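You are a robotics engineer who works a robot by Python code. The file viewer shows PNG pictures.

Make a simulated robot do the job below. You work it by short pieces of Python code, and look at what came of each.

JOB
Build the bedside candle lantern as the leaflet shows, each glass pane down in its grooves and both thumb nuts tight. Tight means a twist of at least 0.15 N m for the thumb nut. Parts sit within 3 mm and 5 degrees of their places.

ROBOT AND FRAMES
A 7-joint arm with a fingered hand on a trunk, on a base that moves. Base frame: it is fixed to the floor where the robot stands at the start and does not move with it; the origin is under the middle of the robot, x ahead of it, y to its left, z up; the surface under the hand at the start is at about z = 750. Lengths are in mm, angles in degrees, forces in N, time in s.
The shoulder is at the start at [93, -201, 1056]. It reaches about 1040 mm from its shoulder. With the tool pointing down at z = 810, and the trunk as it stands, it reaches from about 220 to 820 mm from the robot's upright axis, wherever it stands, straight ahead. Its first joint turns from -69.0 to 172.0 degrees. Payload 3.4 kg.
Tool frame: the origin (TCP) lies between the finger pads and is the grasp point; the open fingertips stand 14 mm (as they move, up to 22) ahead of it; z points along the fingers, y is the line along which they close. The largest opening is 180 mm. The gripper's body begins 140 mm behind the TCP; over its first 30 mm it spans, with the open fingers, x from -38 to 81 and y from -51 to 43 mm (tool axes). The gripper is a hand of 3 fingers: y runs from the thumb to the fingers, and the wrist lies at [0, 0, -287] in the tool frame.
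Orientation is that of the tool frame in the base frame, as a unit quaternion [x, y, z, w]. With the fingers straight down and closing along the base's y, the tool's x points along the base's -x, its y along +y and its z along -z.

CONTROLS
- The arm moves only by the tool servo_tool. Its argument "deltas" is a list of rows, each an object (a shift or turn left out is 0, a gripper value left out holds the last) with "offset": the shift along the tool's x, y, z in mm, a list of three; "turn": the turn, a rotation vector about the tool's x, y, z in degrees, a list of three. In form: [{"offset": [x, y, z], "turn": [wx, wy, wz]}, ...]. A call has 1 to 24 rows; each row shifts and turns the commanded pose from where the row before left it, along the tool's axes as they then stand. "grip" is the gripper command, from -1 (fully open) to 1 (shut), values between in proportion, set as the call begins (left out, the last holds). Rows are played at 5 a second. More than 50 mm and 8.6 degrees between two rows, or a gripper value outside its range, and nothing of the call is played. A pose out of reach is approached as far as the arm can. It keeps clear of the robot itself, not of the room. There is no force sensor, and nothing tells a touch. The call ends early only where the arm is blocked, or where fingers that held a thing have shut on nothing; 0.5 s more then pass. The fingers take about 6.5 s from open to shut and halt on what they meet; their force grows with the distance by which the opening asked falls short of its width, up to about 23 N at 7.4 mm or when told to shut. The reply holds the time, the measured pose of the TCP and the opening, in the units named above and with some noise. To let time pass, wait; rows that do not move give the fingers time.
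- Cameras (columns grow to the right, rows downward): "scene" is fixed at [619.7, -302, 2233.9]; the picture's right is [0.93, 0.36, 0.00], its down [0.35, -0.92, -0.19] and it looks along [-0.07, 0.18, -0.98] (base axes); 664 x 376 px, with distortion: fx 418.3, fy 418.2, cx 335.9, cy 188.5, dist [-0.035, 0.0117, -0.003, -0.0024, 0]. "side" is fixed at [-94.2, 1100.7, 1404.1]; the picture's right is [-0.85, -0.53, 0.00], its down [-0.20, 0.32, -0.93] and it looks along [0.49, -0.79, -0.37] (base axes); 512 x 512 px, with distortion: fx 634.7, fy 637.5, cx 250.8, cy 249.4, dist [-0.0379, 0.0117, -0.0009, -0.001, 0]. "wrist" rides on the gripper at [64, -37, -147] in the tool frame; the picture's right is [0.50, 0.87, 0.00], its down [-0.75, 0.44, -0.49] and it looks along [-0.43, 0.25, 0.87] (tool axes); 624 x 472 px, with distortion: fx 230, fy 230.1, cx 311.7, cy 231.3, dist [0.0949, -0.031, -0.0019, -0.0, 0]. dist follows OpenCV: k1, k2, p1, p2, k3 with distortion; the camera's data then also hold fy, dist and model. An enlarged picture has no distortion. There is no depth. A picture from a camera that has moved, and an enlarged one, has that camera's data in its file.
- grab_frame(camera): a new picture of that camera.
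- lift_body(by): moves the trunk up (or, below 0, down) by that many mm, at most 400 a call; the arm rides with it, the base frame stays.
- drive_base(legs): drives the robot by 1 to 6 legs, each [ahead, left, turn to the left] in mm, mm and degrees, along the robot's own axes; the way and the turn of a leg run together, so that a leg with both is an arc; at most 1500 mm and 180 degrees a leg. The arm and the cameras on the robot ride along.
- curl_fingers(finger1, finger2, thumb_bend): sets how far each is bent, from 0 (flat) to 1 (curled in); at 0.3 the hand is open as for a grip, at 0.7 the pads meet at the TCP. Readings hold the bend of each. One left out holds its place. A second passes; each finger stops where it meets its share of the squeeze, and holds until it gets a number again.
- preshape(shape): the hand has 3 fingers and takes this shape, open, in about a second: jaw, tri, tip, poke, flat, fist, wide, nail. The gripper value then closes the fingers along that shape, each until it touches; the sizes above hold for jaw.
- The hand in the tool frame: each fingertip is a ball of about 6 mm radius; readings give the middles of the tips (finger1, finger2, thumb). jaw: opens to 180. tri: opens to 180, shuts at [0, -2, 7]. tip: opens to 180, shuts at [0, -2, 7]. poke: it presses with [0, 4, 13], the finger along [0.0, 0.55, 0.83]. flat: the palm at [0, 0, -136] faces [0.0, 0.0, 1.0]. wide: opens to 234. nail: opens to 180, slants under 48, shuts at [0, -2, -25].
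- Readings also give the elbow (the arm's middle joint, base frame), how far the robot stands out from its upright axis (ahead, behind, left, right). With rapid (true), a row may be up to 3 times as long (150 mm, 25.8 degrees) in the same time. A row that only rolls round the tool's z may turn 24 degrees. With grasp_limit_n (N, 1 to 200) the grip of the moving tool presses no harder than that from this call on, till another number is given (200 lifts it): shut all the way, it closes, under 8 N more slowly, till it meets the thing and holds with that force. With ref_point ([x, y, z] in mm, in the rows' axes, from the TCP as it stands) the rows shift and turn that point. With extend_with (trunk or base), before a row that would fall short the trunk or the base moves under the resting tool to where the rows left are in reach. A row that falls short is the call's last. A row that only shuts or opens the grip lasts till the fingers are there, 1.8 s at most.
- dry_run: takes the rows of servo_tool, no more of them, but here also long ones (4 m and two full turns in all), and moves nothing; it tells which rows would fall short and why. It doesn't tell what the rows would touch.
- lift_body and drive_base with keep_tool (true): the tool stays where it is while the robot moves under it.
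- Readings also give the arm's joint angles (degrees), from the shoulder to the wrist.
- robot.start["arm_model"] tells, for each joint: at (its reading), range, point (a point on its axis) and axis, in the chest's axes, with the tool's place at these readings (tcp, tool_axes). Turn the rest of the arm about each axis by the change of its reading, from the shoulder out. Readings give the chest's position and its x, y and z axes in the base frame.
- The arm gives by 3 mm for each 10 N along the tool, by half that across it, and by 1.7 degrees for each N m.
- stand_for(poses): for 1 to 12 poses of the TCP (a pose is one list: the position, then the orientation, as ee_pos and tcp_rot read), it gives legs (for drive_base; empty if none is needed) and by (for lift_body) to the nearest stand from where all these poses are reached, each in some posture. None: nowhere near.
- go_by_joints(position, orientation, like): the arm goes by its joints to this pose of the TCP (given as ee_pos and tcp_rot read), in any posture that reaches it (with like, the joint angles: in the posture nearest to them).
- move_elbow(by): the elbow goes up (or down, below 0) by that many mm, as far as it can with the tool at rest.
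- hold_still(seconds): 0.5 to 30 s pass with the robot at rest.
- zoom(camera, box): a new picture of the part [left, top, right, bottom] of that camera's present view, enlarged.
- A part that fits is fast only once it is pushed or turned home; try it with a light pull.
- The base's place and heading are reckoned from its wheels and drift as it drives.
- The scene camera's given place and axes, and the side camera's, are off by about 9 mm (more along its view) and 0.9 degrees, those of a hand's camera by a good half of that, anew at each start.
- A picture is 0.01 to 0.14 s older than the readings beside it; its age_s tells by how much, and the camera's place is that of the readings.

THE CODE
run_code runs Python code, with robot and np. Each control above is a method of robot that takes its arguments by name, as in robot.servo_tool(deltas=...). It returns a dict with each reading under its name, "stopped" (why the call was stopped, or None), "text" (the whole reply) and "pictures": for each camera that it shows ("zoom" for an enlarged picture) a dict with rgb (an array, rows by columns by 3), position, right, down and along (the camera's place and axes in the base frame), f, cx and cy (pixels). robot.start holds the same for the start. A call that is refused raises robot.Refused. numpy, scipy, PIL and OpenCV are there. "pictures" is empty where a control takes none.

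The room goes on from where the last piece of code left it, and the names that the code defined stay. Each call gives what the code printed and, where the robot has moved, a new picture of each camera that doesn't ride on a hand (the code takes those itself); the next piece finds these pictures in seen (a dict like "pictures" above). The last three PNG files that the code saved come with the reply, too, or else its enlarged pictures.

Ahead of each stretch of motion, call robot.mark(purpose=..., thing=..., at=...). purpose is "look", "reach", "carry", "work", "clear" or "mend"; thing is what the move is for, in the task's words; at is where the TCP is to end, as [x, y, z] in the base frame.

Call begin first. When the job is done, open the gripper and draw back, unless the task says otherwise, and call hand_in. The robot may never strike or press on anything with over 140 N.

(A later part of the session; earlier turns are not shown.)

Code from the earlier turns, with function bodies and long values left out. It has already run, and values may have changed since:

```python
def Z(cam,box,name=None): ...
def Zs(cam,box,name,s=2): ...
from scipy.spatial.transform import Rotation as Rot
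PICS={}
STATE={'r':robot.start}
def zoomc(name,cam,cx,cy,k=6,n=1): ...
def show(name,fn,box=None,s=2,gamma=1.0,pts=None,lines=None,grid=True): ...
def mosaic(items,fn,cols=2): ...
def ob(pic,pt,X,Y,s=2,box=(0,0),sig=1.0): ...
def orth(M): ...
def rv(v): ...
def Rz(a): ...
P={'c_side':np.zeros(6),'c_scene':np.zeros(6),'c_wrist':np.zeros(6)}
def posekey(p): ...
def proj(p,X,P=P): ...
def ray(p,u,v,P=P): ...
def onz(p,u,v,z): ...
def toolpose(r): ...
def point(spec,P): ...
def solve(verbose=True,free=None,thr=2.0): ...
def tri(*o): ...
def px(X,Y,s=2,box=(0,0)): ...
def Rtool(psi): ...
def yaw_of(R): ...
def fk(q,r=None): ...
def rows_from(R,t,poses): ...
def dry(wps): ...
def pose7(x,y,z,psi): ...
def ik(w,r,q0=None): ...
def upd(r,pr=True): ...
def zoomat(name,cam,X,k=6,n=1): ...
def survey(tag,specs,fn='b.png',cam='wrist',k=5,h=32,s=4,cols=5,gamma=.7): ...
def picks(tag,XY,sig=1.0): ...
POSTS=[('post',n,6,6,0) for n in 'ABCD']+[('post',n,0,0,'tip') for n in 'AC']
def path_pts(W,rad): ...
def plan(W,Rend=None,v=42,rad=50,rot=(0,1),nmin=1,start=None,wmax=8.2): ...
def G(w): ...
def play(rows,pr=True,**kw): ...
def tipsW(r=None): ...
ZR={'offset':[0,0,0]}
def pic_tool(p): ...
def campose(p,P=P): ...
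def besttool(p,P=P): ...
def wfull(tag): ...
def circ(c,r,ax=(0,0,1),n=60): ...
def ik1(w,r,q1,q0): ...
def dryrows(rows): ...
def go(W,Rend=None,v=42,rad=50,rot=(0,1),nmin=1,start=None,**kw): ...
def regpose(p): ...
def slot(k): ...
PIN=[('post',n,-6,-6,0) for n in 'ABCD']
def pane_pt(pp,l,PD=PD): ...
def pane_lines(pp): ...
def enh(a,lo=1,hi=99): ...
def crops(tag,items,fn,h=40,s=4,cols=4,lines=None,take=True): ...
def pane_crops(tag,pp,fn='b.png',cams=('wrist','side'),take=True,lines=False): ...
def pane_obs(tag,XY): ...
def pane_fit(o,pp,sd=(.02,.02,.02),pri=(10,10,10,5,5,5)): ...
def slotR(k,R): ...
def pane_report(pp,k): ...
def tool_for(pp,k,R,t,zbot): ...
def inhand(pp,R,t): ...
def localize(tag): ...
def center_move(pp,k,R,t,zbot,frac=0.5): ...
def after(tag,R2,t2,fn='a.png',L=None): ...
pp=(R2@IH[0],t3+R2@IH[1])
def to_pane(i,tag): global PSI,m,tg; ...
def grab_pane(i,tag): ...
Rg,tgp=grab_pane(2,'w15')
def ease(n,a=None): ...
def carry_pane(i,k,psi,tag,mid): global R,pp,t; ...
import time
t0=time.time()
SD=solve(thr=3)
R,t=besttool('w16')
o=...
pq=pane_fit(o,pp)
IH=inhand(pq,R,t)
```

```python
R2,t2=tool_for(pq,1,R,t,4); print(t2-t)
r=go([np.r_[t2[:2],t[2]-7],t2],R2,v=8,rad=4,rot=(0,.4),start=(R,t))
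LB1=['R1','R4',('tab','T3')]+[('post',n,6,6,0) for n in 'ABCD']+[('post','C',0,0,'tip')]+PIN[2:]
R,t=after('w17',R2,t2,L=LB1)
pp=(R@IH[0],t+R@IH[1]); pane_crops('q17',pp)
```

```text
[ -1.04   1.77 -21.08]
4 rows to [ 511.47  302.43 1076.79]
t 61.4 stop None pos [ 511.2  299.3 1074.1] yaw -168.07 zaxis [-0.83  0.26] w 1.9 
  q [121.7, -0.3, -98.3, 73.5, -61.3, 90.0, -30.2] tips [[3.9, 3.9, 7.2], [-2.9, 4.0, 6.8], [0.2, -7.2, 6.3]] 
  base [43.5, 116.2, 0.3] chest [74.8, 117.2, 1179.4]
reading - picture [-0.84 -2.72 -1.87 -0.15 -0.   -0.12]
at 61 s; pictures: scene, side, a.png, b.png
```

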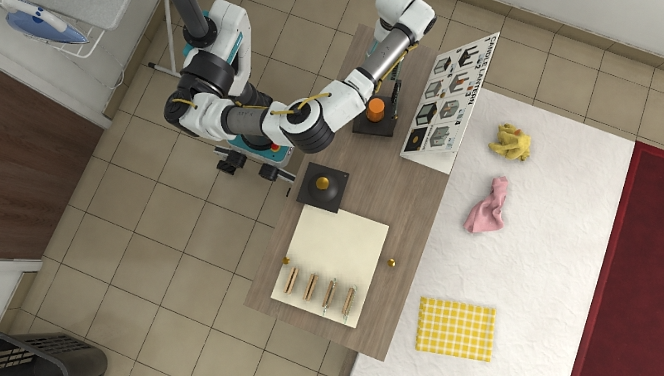

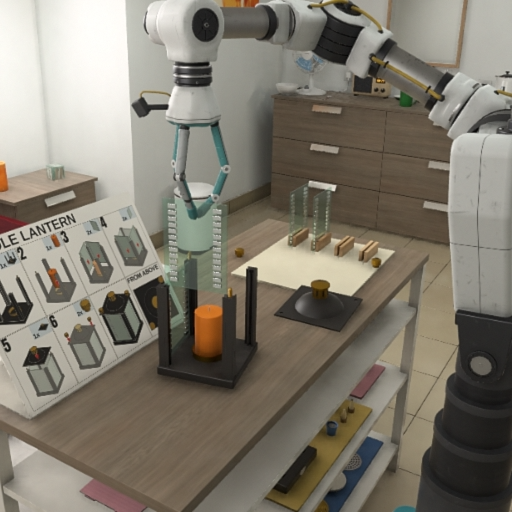

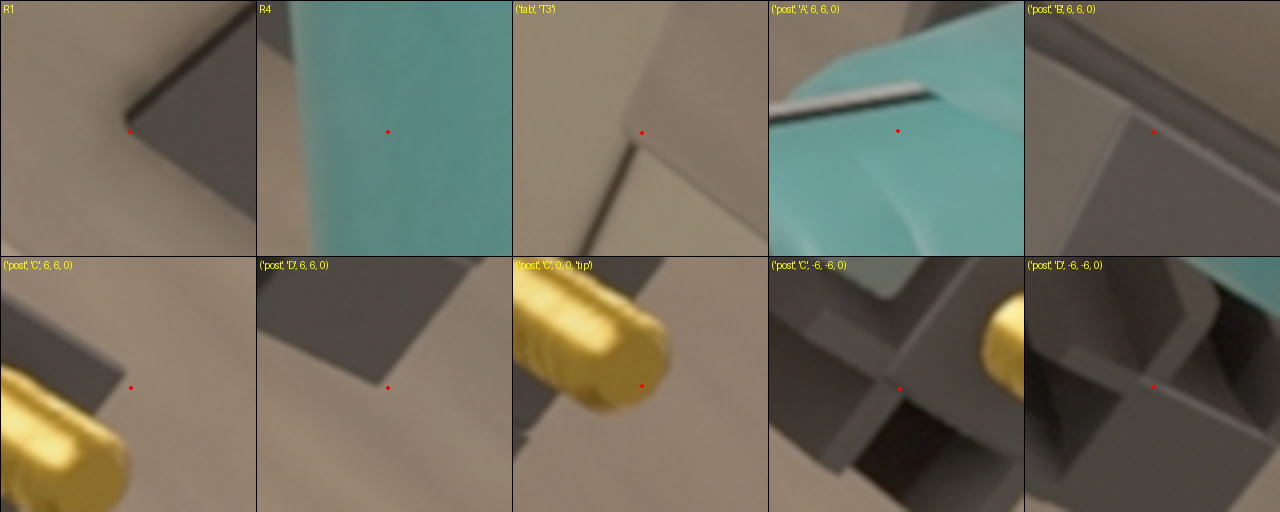

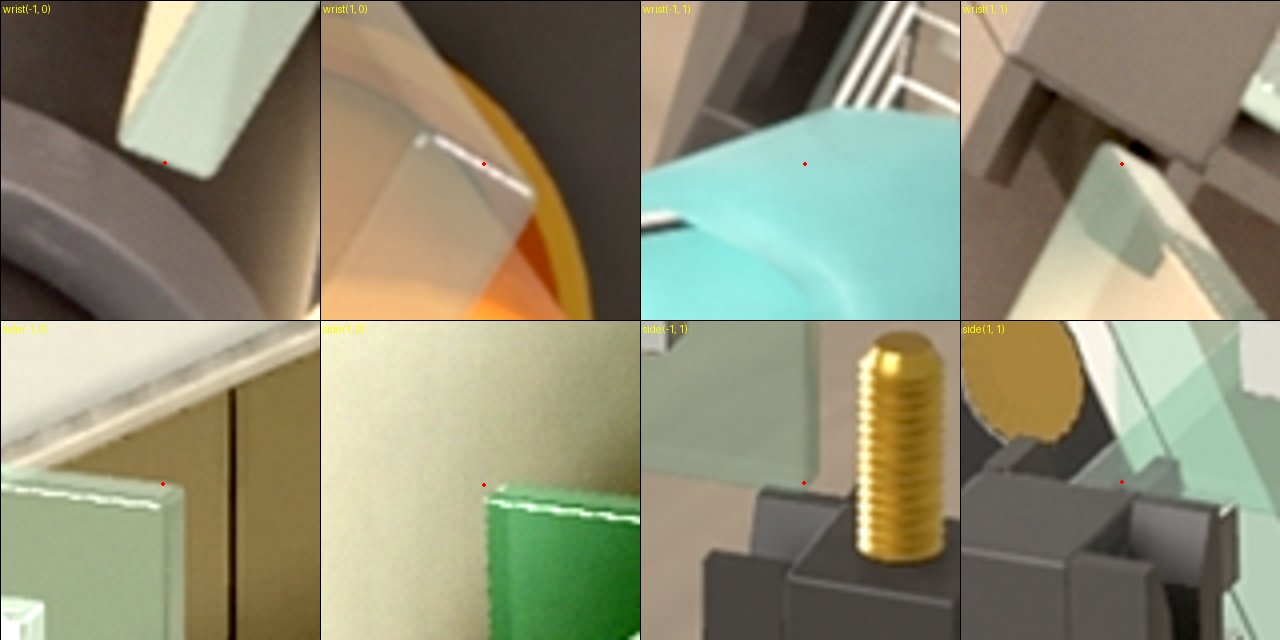

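```python
picks('w17',[(123,128),(622,132,1.5),(1130,107),(128,374),(379,387),(629,372),(888,377),(1138,379)])
R,t=localize('w17'); print(t-t2)
o=pane_obs('q17',[(116,146,-1),(210,181,1),(420,128,-1),(540,197,1),(1106,140,-1),(163,508,-1),(183,487,1),(485,501,-1),(504,483,1),(803,494,-1),(820,472,1)])
pq=pane_fit(o,pp); pane_report(pq,1); IH=inhand(pq,R,t); print(IH[1],np.degrees(Rot.from_matrix(IH[0]).as_rotvec()))
```

```text
loc [-0.24 -1.42 -0.29 -0.04  0.04  0.01] res [ 0.9  0.6 -0.5 -1.1 -0.2  1.  -1.4 -0.2 -0.6 -0.8  0.7 -0.2  0.4 -0.5  0.9  0.9]
[ 0.34 -1.83 -1.1 ]
res [ 0.3 -1.2  0.2 -0.7 -0.3 -0.3 -0.4 -0.1  0.2  0.6  0.2 -1.9  0.1 -0.3 -0.  -0.8  1.8  0.1 -0.4  0.5  0.2  0.3] 
 dims [113.4    3.85 157.1 ] sd [0.05 0.07 0.08 0.07 0.05 0.06 0.02 0.02 0.02]
(-1, 0) [ -56.79    1.53 -160.  ]
(1, 0) [  56.61    1.93 -160.11]
(-1, 1) [-56.64   2.19  -2.9 ]
(1, 1) [56.76  2.59 -3.01]
rot [-0.24  0.05  0.21] half gap 58.2086694544106
[  0.51  -1.52 -14.49] [-0.79  0.83 -2.13]
at 61 s; pictures: none, as the robot has not moved
```

```python
def enter(pq,k,R,t,tag,L):
    global pp
    R2,t2=center_move(pq,k,R,t,2.4)
    play(rows_from(R,t,[(R2,t2),(R2,t2-[0,0,1.2]),(R2,t2-[0,0,4.5]),(R2,t2-[0,0,9])]))
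    R,t=after('w'+tag,R2,t2-[0,0,9],L=L)
    pp=(R@IH[0],t+R@IH[1]); pane_crops('q'+tag,pp)
enter(pq,1,R,t,'18',LB1)
```

```text
t 62.7 stop None pos [ 510.7  300.6 1066.1] yaw -167.94 zaxis [-0.85  0.37] w 1.9 
  q [121.1, -0.5, -98.6, 73.9, -61.8, 89.3, -29.9] tips [[3.9, 3.9, 7.2], [-2.9, 4.0, 6.8], [0.2, -7.2, 6.3]] 
  base [43.5, 116.2, 0.3] chest [74.6, 117.2, 1179.4]
reading - picture [-2.18 -2.83 -0.25  0.01  0.07  0.02]
at 63 s; pictures: scene, side, a.png, b.png
```

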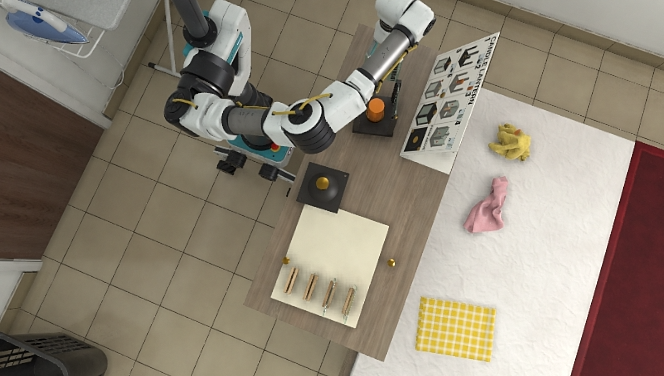

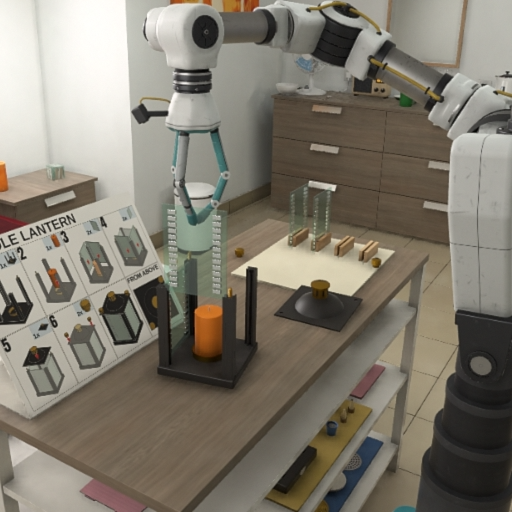

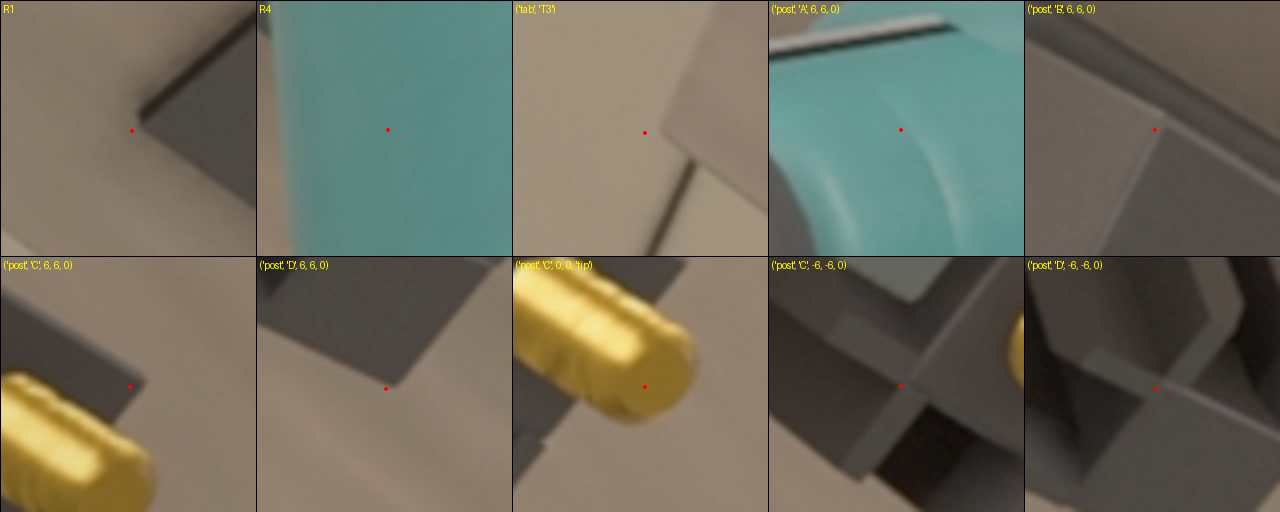

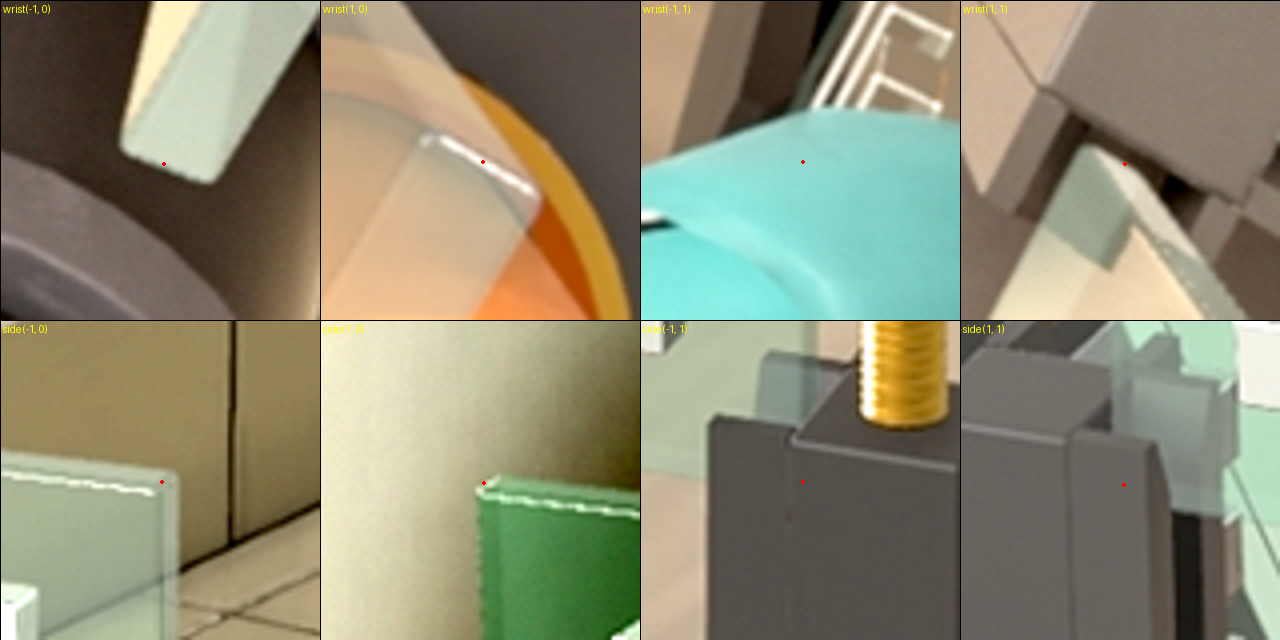

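```python
picks('w18',[(137,125),(660,129,1.5),(1167,120),(148,382),(397,388),(655,384),(916,379),(1163,380)])
R,t=localize('w18')
o=pane_obs('q18',[(119,151,-1),(215,186,1),(426,129,-1),(545,198,1),(1087,141,-1),(157,495,-1),(177,473,1),(477,492,-1),(497,474,1)])
pq=pane_fit(o,pp); pane_report(pq,1); IH=inhand(pq,R,t); print(IH[1],np.degrees(Rot.from_matrix(IH[0]).as_rotvec()))
def slide(pq,k,R,t,tag):
    global pp
    R2,t2=tool_for(pq,k,R,t,-158.7); print(t2-t); assert np.linalg.norm((t2-t)[:2])<3.5
    go([np.r_[t2[:2],t[2]-35],t2],R2,v=17,rad=10,rot=(0,.25),start=(R,t))
    pp=(R2@IH[0],t2+R2@IH[1])
    zoomat('s'+tag,'side',np.r_[P['base'][:2],855],3.6,3); show('s'+tag,'a.png',gamma=.7)
    wfull('w'+tag); zoomc('wf'+tag,'wrist',308,215,2.4,3); show('wf'+tag,'b.png',gamma=.7)
slide(pq,1,R,t,'19')
```

```text
loc [-2.02 -0.71 -0.13 -0.04  0.1   0.08] res [ 0.8  0.5 -0.1 -0.5 -0.   0.3 -1.  -0.1 -0.5 -0.9  0.9 -0.6 -0.5  0.3  0.6  1.1]
res [ 0.4 -1.1 -0.2 -0.7 -0.3  0.1 -0.2  0.3  0.2 -0.3  0.  -2.1 -0.1 -0.2 -0.1 -0.1  1.3  0.7] 
 dims [113.4    3.85 157.1 ] sd [0.06 0.07 0.09 0.09 0.06 0.07 0.02 0.02 0.02]
(-1, 0) [ -57.2    -0.57 -150.51]
(1, 0) [  56.2    -0.35 -150.68]
(-1, 1) [-56.96  -0.42   6.59]
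(1, 1) [56.44 -0.2   6.42]
rot [-0.06  0.09  0.11] half gap 58.2086694544106
[  0.49  -1.42 -14.5 ] [-0.57  0.87 -2.17]
[   0.57   -0.31 -152.19]
13 rows to [511.44 302.41 914.03]
t 65.7 stop None pos [511.7 302.3 913.9] yaw -167.94 zaxis [-0.83  0.26] w 1.9 
  q [110.7, -1.1, -106.6, 79.6, -70.3, 76.8, -26.1] tips [[3.9, 3.9, 7.2], [-2.9, 4.0, 6.8], [0.2, -7.2, 6.3]] 
  base [43.5, 116.2, 0.3] chest [75.0, 116.8, 1178.7]
reading - picture [-1.76 -1.44 -0.53  0.03 -0.01 -0.03]
at 66 s; pictures: scene, side, a.png, b.png
```

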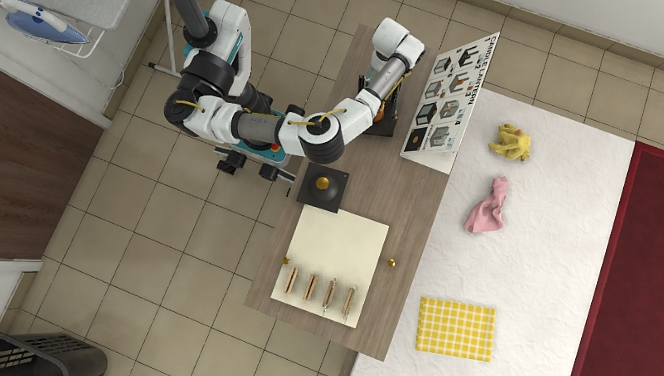

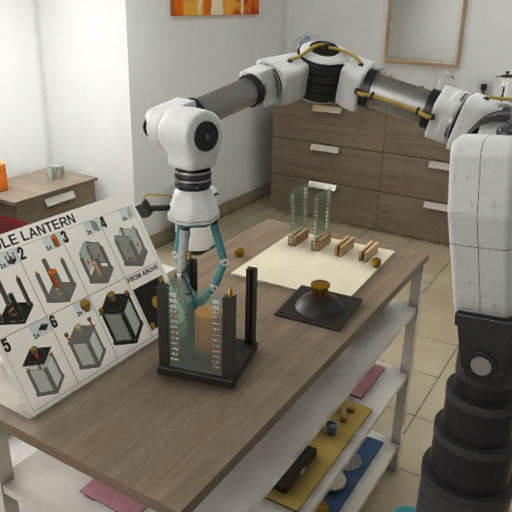

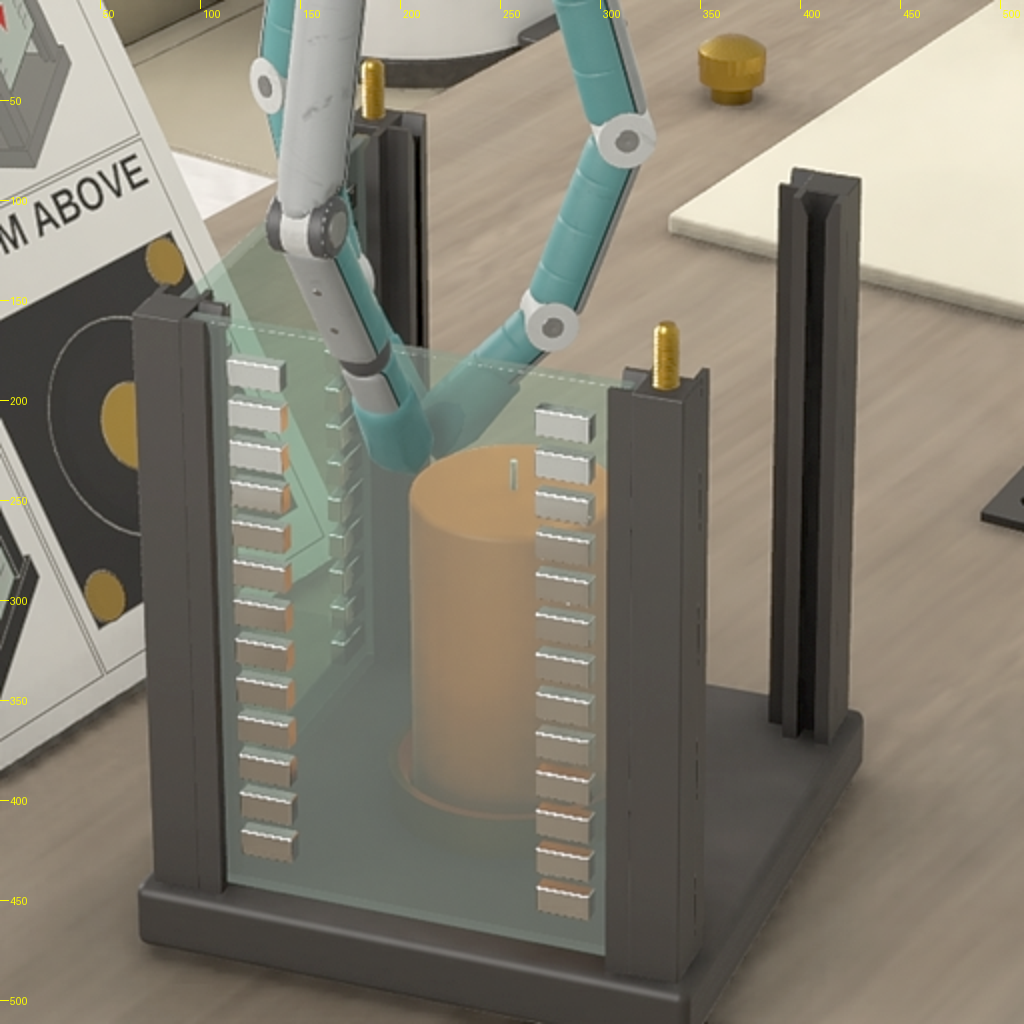

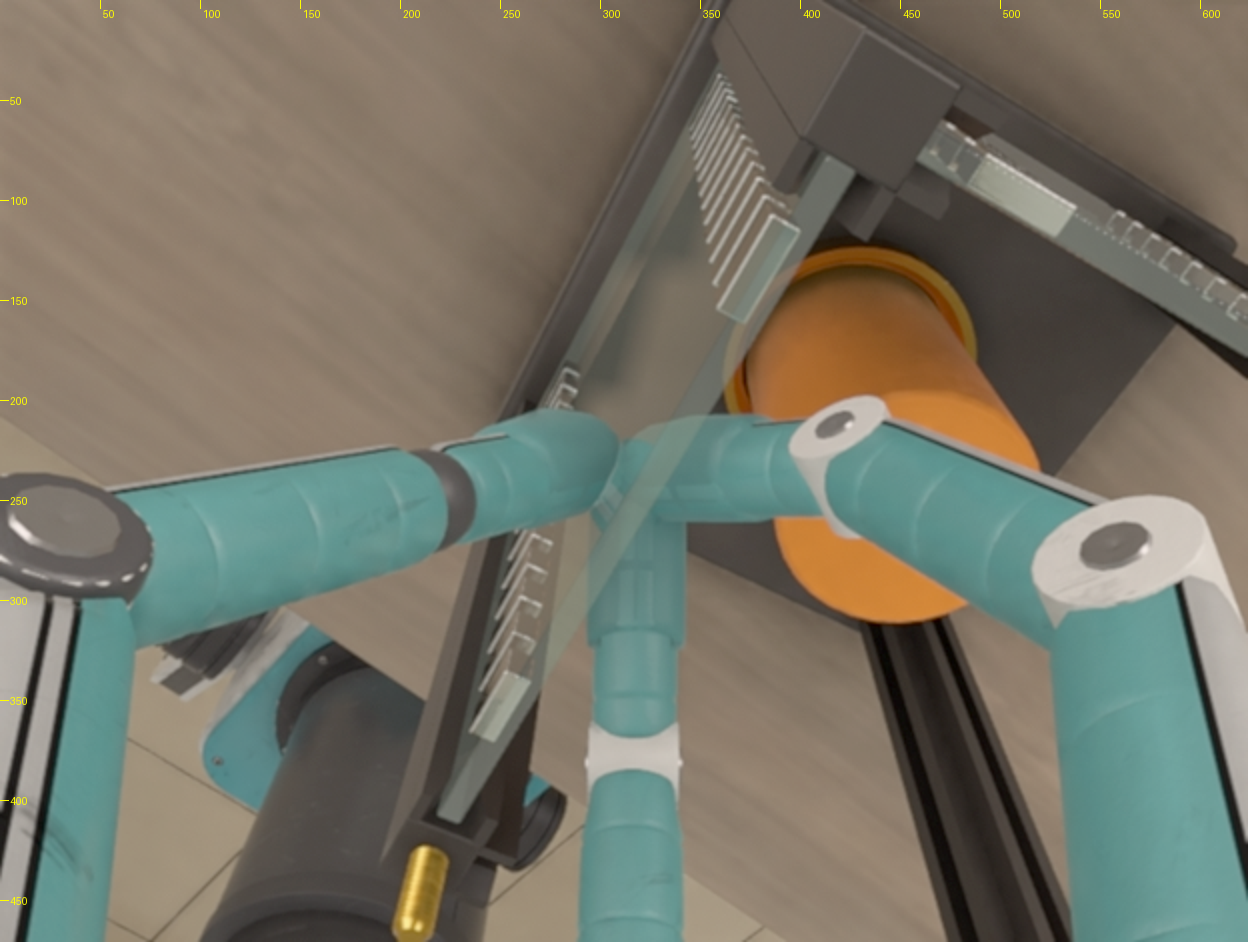

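```python
R,t=toolpose(STATE['r'])
robot.mark(purpose="clear",thing="glass pane 2",at=[float(t[0]),float(t[1]),985.])
r=play([ZR],grip=G(38))
to_pane(3,'w20')
zoomat('t20','scene',np.r_[P['base'][:2],860],5.3,3); show('t20','a.png',gamma=.7)
```

```text
t 67.2 stop None pos [511.9 302.6 914.1] yaw -167.94 zaxis [-0.85  0.37] w 39.1 
  q [110.7, -1.1, -106.6, 79.5, -70.3, 76.8, -26.2] tips [[21.7, 12.7, 7.2], [-22.5, 13.3, 7.1], [-0.5, -25.4, 6.7]] 
  base [43.5, 116.2, 0.3] chest [74.9, 116.8, 1178.7]
21 rows to [ 616.63 -413.69  940.  ]
t 72.6 stop None pos [ 618.9 -412.1  936.7] yaw 92.92 zaxis [0.16 0.17] w 39.0 
  q [121.0, 66.3, -121.7, 66.8, -77.8, 86.9, -5.6] tips [[21.7, 12.7, 7.2], [-22.5, 13.3, 7.1], [-0.5, -25.4, 6.7]] 
  base [43.5, 116.2, 0.3] chest [74.8, 111.7, 1177.3]
reading - picture [-0.78 -1.38 -0.86 -0.14 -0.19  0.06]
at 73 s; pictures: scene, side, b.png, a.png
```

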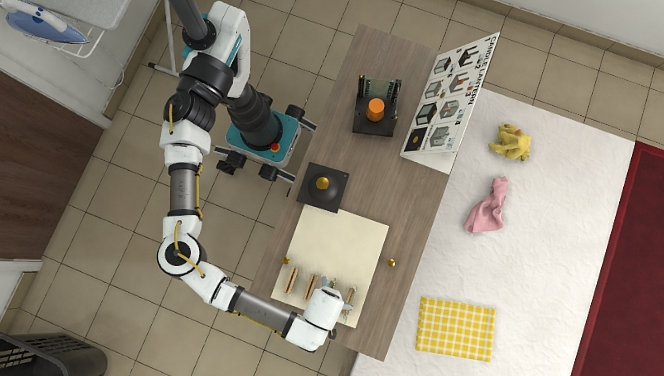

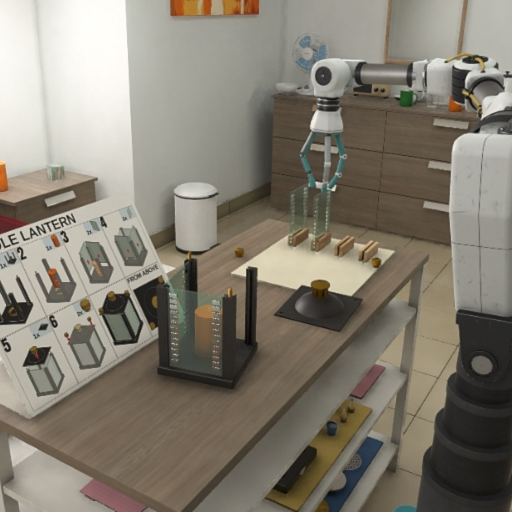

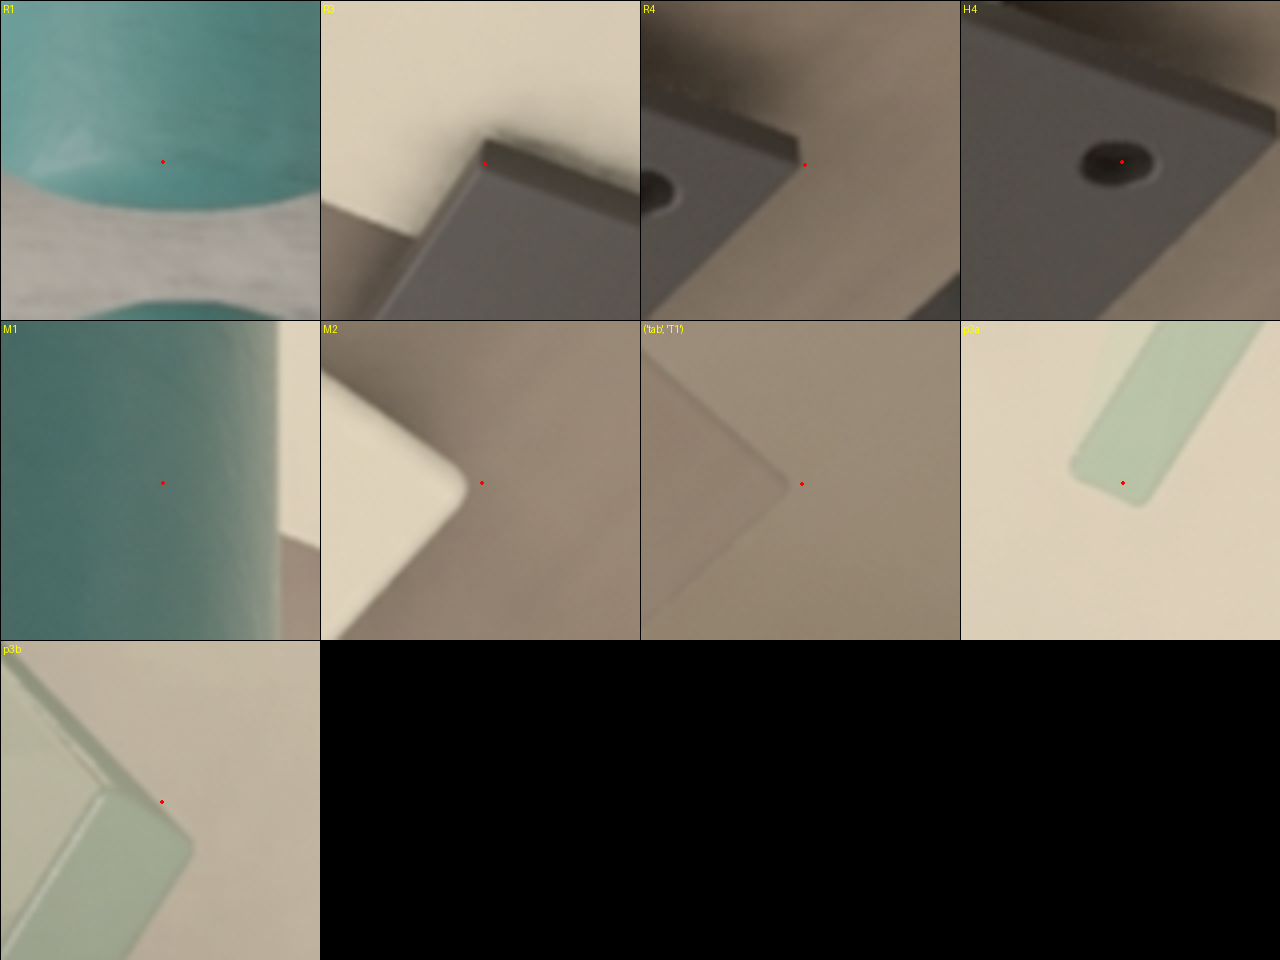

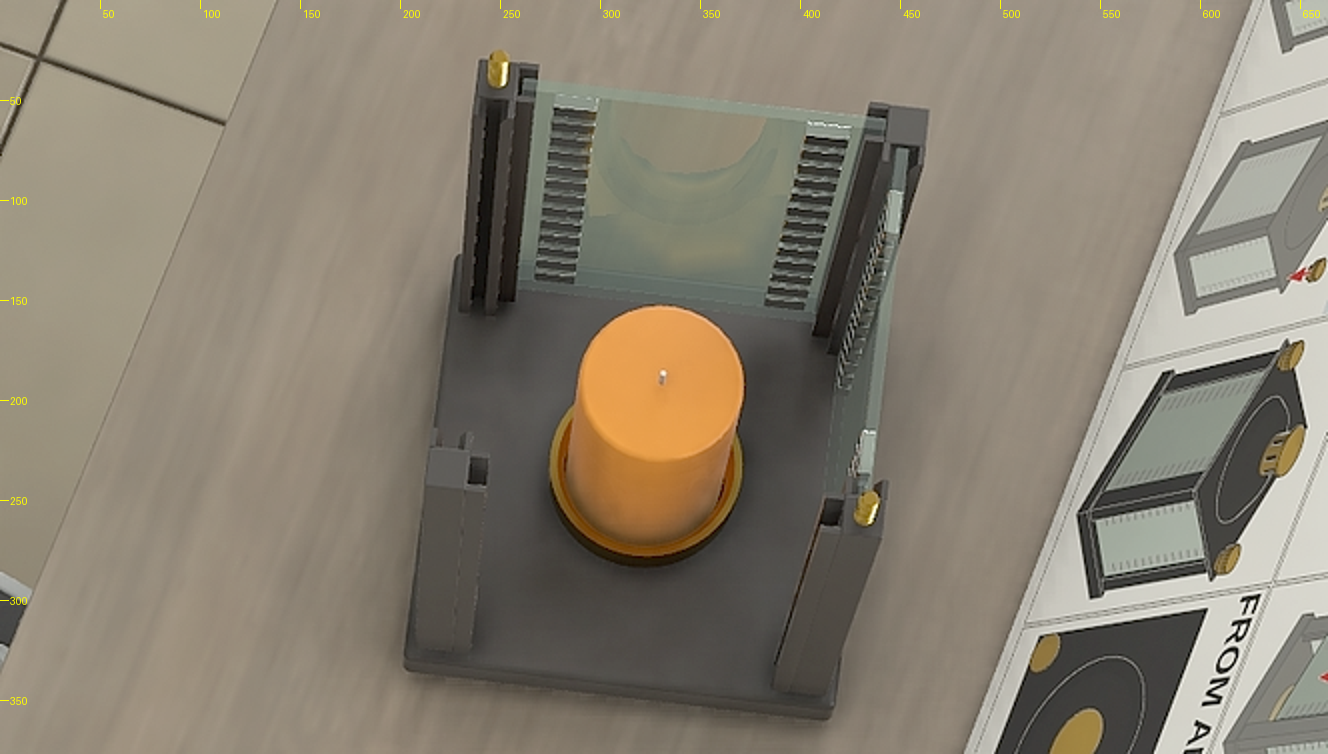

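```python
picks('w20',[(483,165),(801,167),(1118,164),(474,486,4),(793,486),(1106,489),(149,813)])
Rg,tgp=grab_pane(3,'w20')
```

```text
rms 0.6196446213463358
[ 619.05 -410.22  937.18] [-53.5    0.08  21.64] [60.39  0.44 20.64] 113.89604962476858
92.67940652368355
4 rows to [ 616.79 -413.68  901.5 ]
t 73.8 stop None pos [ 617.5 -416.   899.6] yaw 92.43 zaxis [ 0.09 -0.24] w 39.0 
  q [119.0, 66.8, -124.3, 67.7, -77.3, 82.3, -5.2] tips [[21.7, 12.7, 7.2], [-22.5, 13.3, 7.1], [-0.5, -25.4, 6.7]] 
  base [43.5, 116.2, 0.3] chest [74.6, 111.6, 1177.8]
t 76.4 stop None pos [ 616.9 -417.   899.5] yaw 92.59 zaxis [ 0.09 -0.24] w 5.9 
  q [118.9, 66.8, -124.3, 67.7, -77.2, 82.4, -5.2] tips [[4.8, 4.4, 5.2], [-3.0, 4.5, 6.1], [-0.7, -7.1, 6.2]] 
  base [43.5, 116.2, 0.3] chest [74.8, 111.5, 1177.8]
reading - picture [-0.56 -0.59 -0.8  -0.11 -0.16  0.09]
at 76 s; pictures: scene, side, a.png
```

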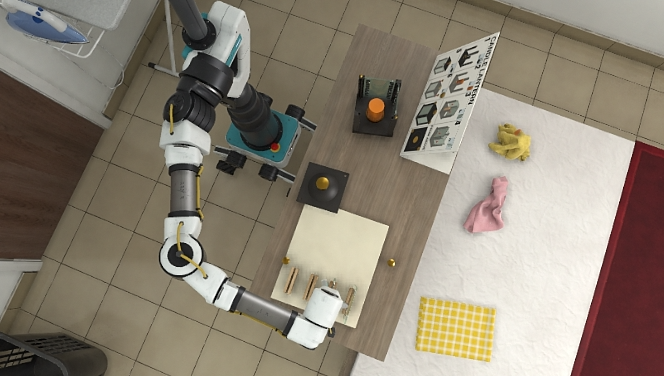

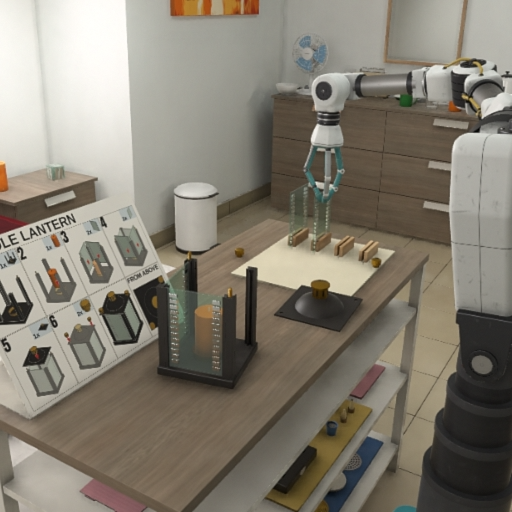

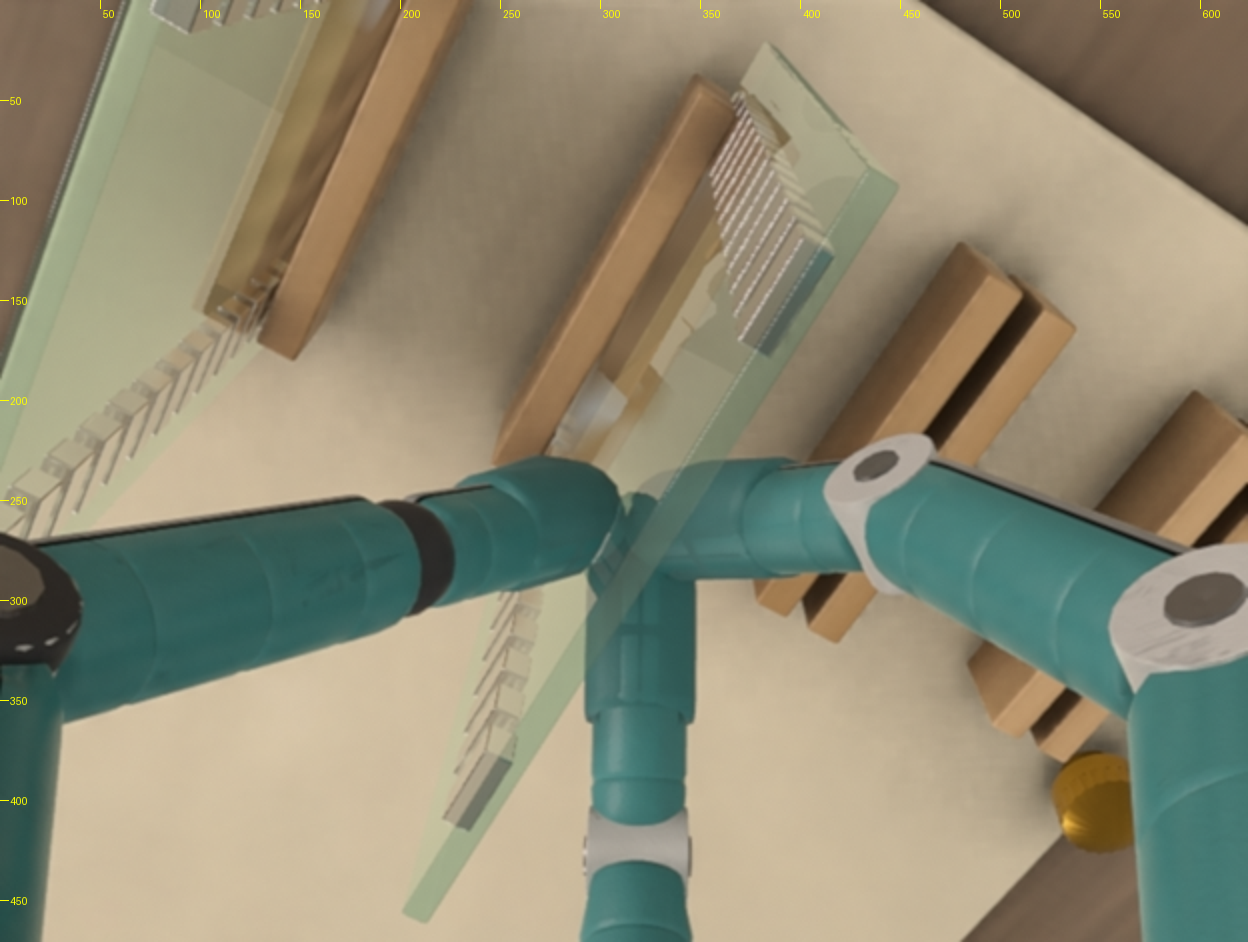

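```python
carry_pane(3,2,90+P['base'][2],'w21',[520,10,1115])
```

```text
20 rows to [ 463.21  225.03 1097.  ]
t 81.7 stop None pos [ 465.4  223.8 1095.9] yaw 104.06 zaxis [-0.18  0.14] w 6.1 
  q [132.6, 11.1, -105.3, 91.9, -53.1, 83.3, 59.4] tips [[4.8, 4.4, 5.2], [-4.0, 2.7, 6.1], [0.6, -8.5, 6.3]] 
  base [43.5, 116.2, 0.3] chest [75.5, 117.1, 1180.2]
reading - picture [-0.35 -0.72  0.46 -0.12 -0.04  0.13]
at 82 s; pictures: scene, side, a.png, b.png, c.png
```

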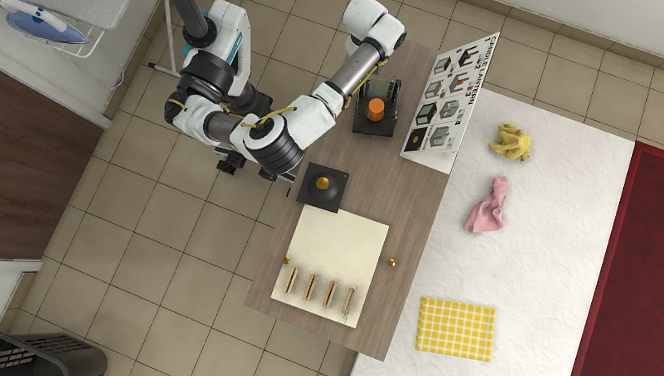

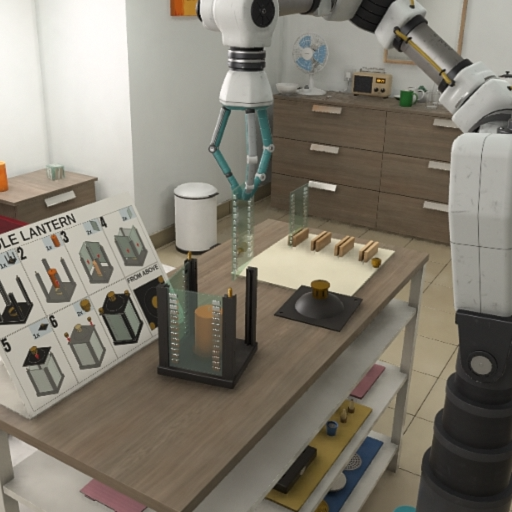

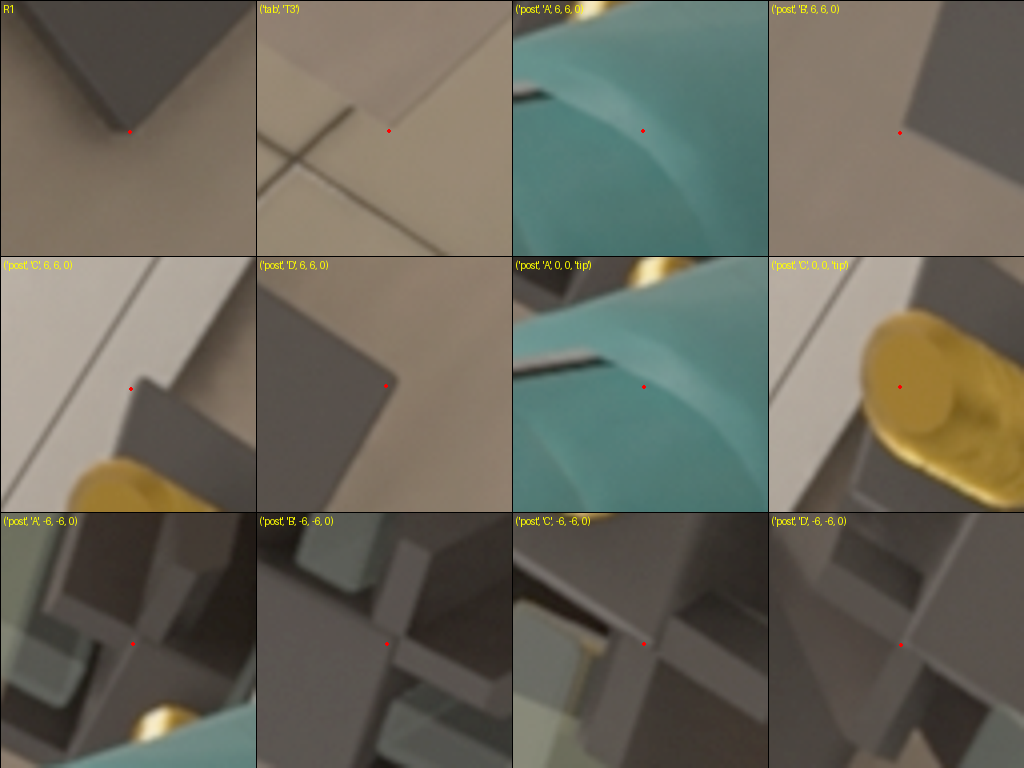

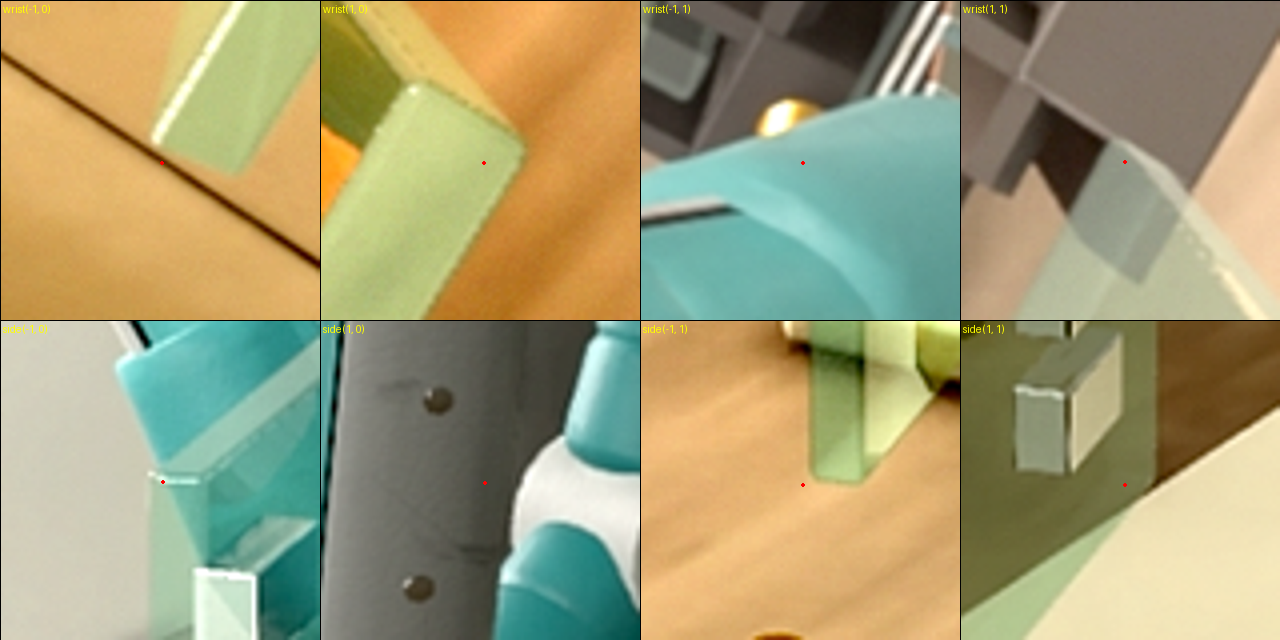

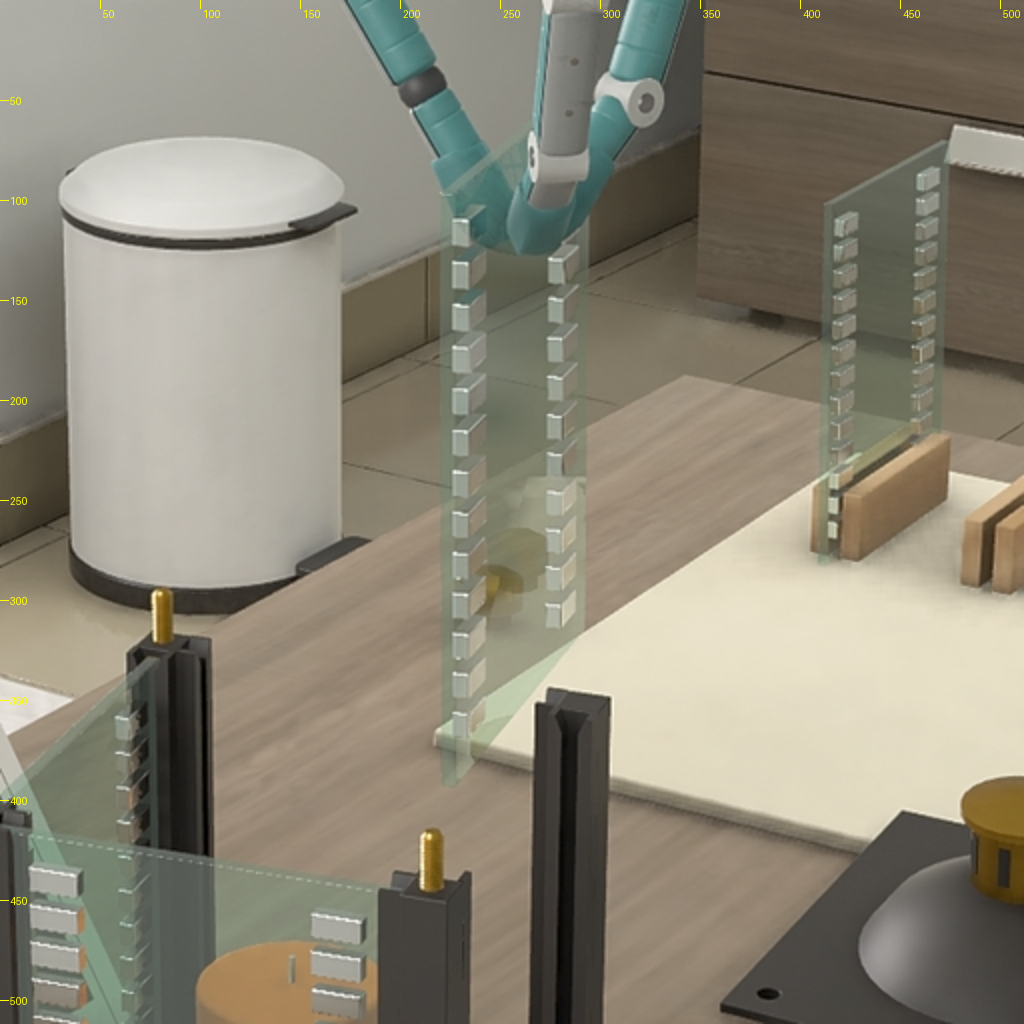

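```python
picks('w21',[(128,134),(388,127,1.5),(902,126),(141,374),(401,378),(911,380),(137,636),(396,639),(656,649),(906,644)])
R,t=localize('w21')
o=pane_obs('qw21',[(148,143,-1),(238,178,1),(411,78,-1),(530,147,1),(1113,136,-1),(149,477,-1),(205,484,1),(811,481,-1),(864,486,1),(1157,477,1,1.2)])
pq=pane_fit(o,pp); pane_report(pq,2); IH=inhand(pq,R,t); print(IH[1],np.degrees(Rot.from_matrix(IH[0]).as_rotvec()))
def clean(o,pq): return max(np.abs(proj(n,pane_pt(pq,l))-uv).max() for n,l,uv,s in o)<2.6
assert clean(o,pq)
R2,t2=tool_for(pq,2,R,t,4); print(t2-t)
r=go([np.r_[t2[:2],t[2]-6],t2],R2,v=8,rad=4,rot=(0,.4),start=(R,t))
LB2=['R1',('tab','T3')]+[('post',n,6,6,0) for n in 'BCD']+[('post','C',0,0,'tip')]+PIN
R,t=after('w22',R2,t2,L=LB2)
pp=(R@IH[0],t+R@IH[1]); pane_crops('q22',pp)
```

```text
loc [ 0.13 -0.71  0.54 -0.12  0.04  0.12] res [ 0.3 -0.3 -0.2  0.3  0.9  0.2  0.3  1.9 -1.8  0.9  0.3 -0.2  0.3  0.7 -0.8 -0.2 -0.5 -2.9  0.8 -0.8]
res [ 0.6 -0.9  1.6 -0.1 -0.   0.1 -0.2  0.9 -0.1 -0.6 -1.1 -0.6 -1.5 -1.4  0.5 -0.1  0.1  0.6 -0.7  0.9] 
 dims [113.4    3.85 157.1 ] sd [0.06 0.06 0.09 0.05 0.06 0.05 0.02 0.02 0.02]
(-1, 0) [ -53.93   -1.33 -181.54]
(1, 0) [  59.46   -2.77 -181.18]
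(-1, 1) [-54.4    0.88 -24.46]
(1, 1) [ 58.99  -0.56 -24.09]
rot [-0.81 -0.18 -0.73] half gap 58.2086694544106
[  0.86  -2.22 -15.51] [-0.59  0.02 -1.07]
[ -2.45   2.21 -20.29]
4 rows to [ 463.43  226.02 1075.69]
t 82.9 stop None pos [ 464.1  224.8 1076. ] yaw 103.40 zaxis [ 0.5 -0.1] w 6.1 
  q [131.8, 10.7, -106.2, 93.8, -54.8, 81.1, 61.5] tips [[4.8, 4.4, 5.2], [-4.0, 2.7, 6.1], [0.6, -8.5, 6.3]] 
  base [43.5, 116.2, 0.3] chest [75.6, 117.1, 1180.2]
reading - picture [-0.79 -1.57 -1.18 -0.05  0.04  0.08]
at 83 s; pictures: scene, side, a.png, b.png
```

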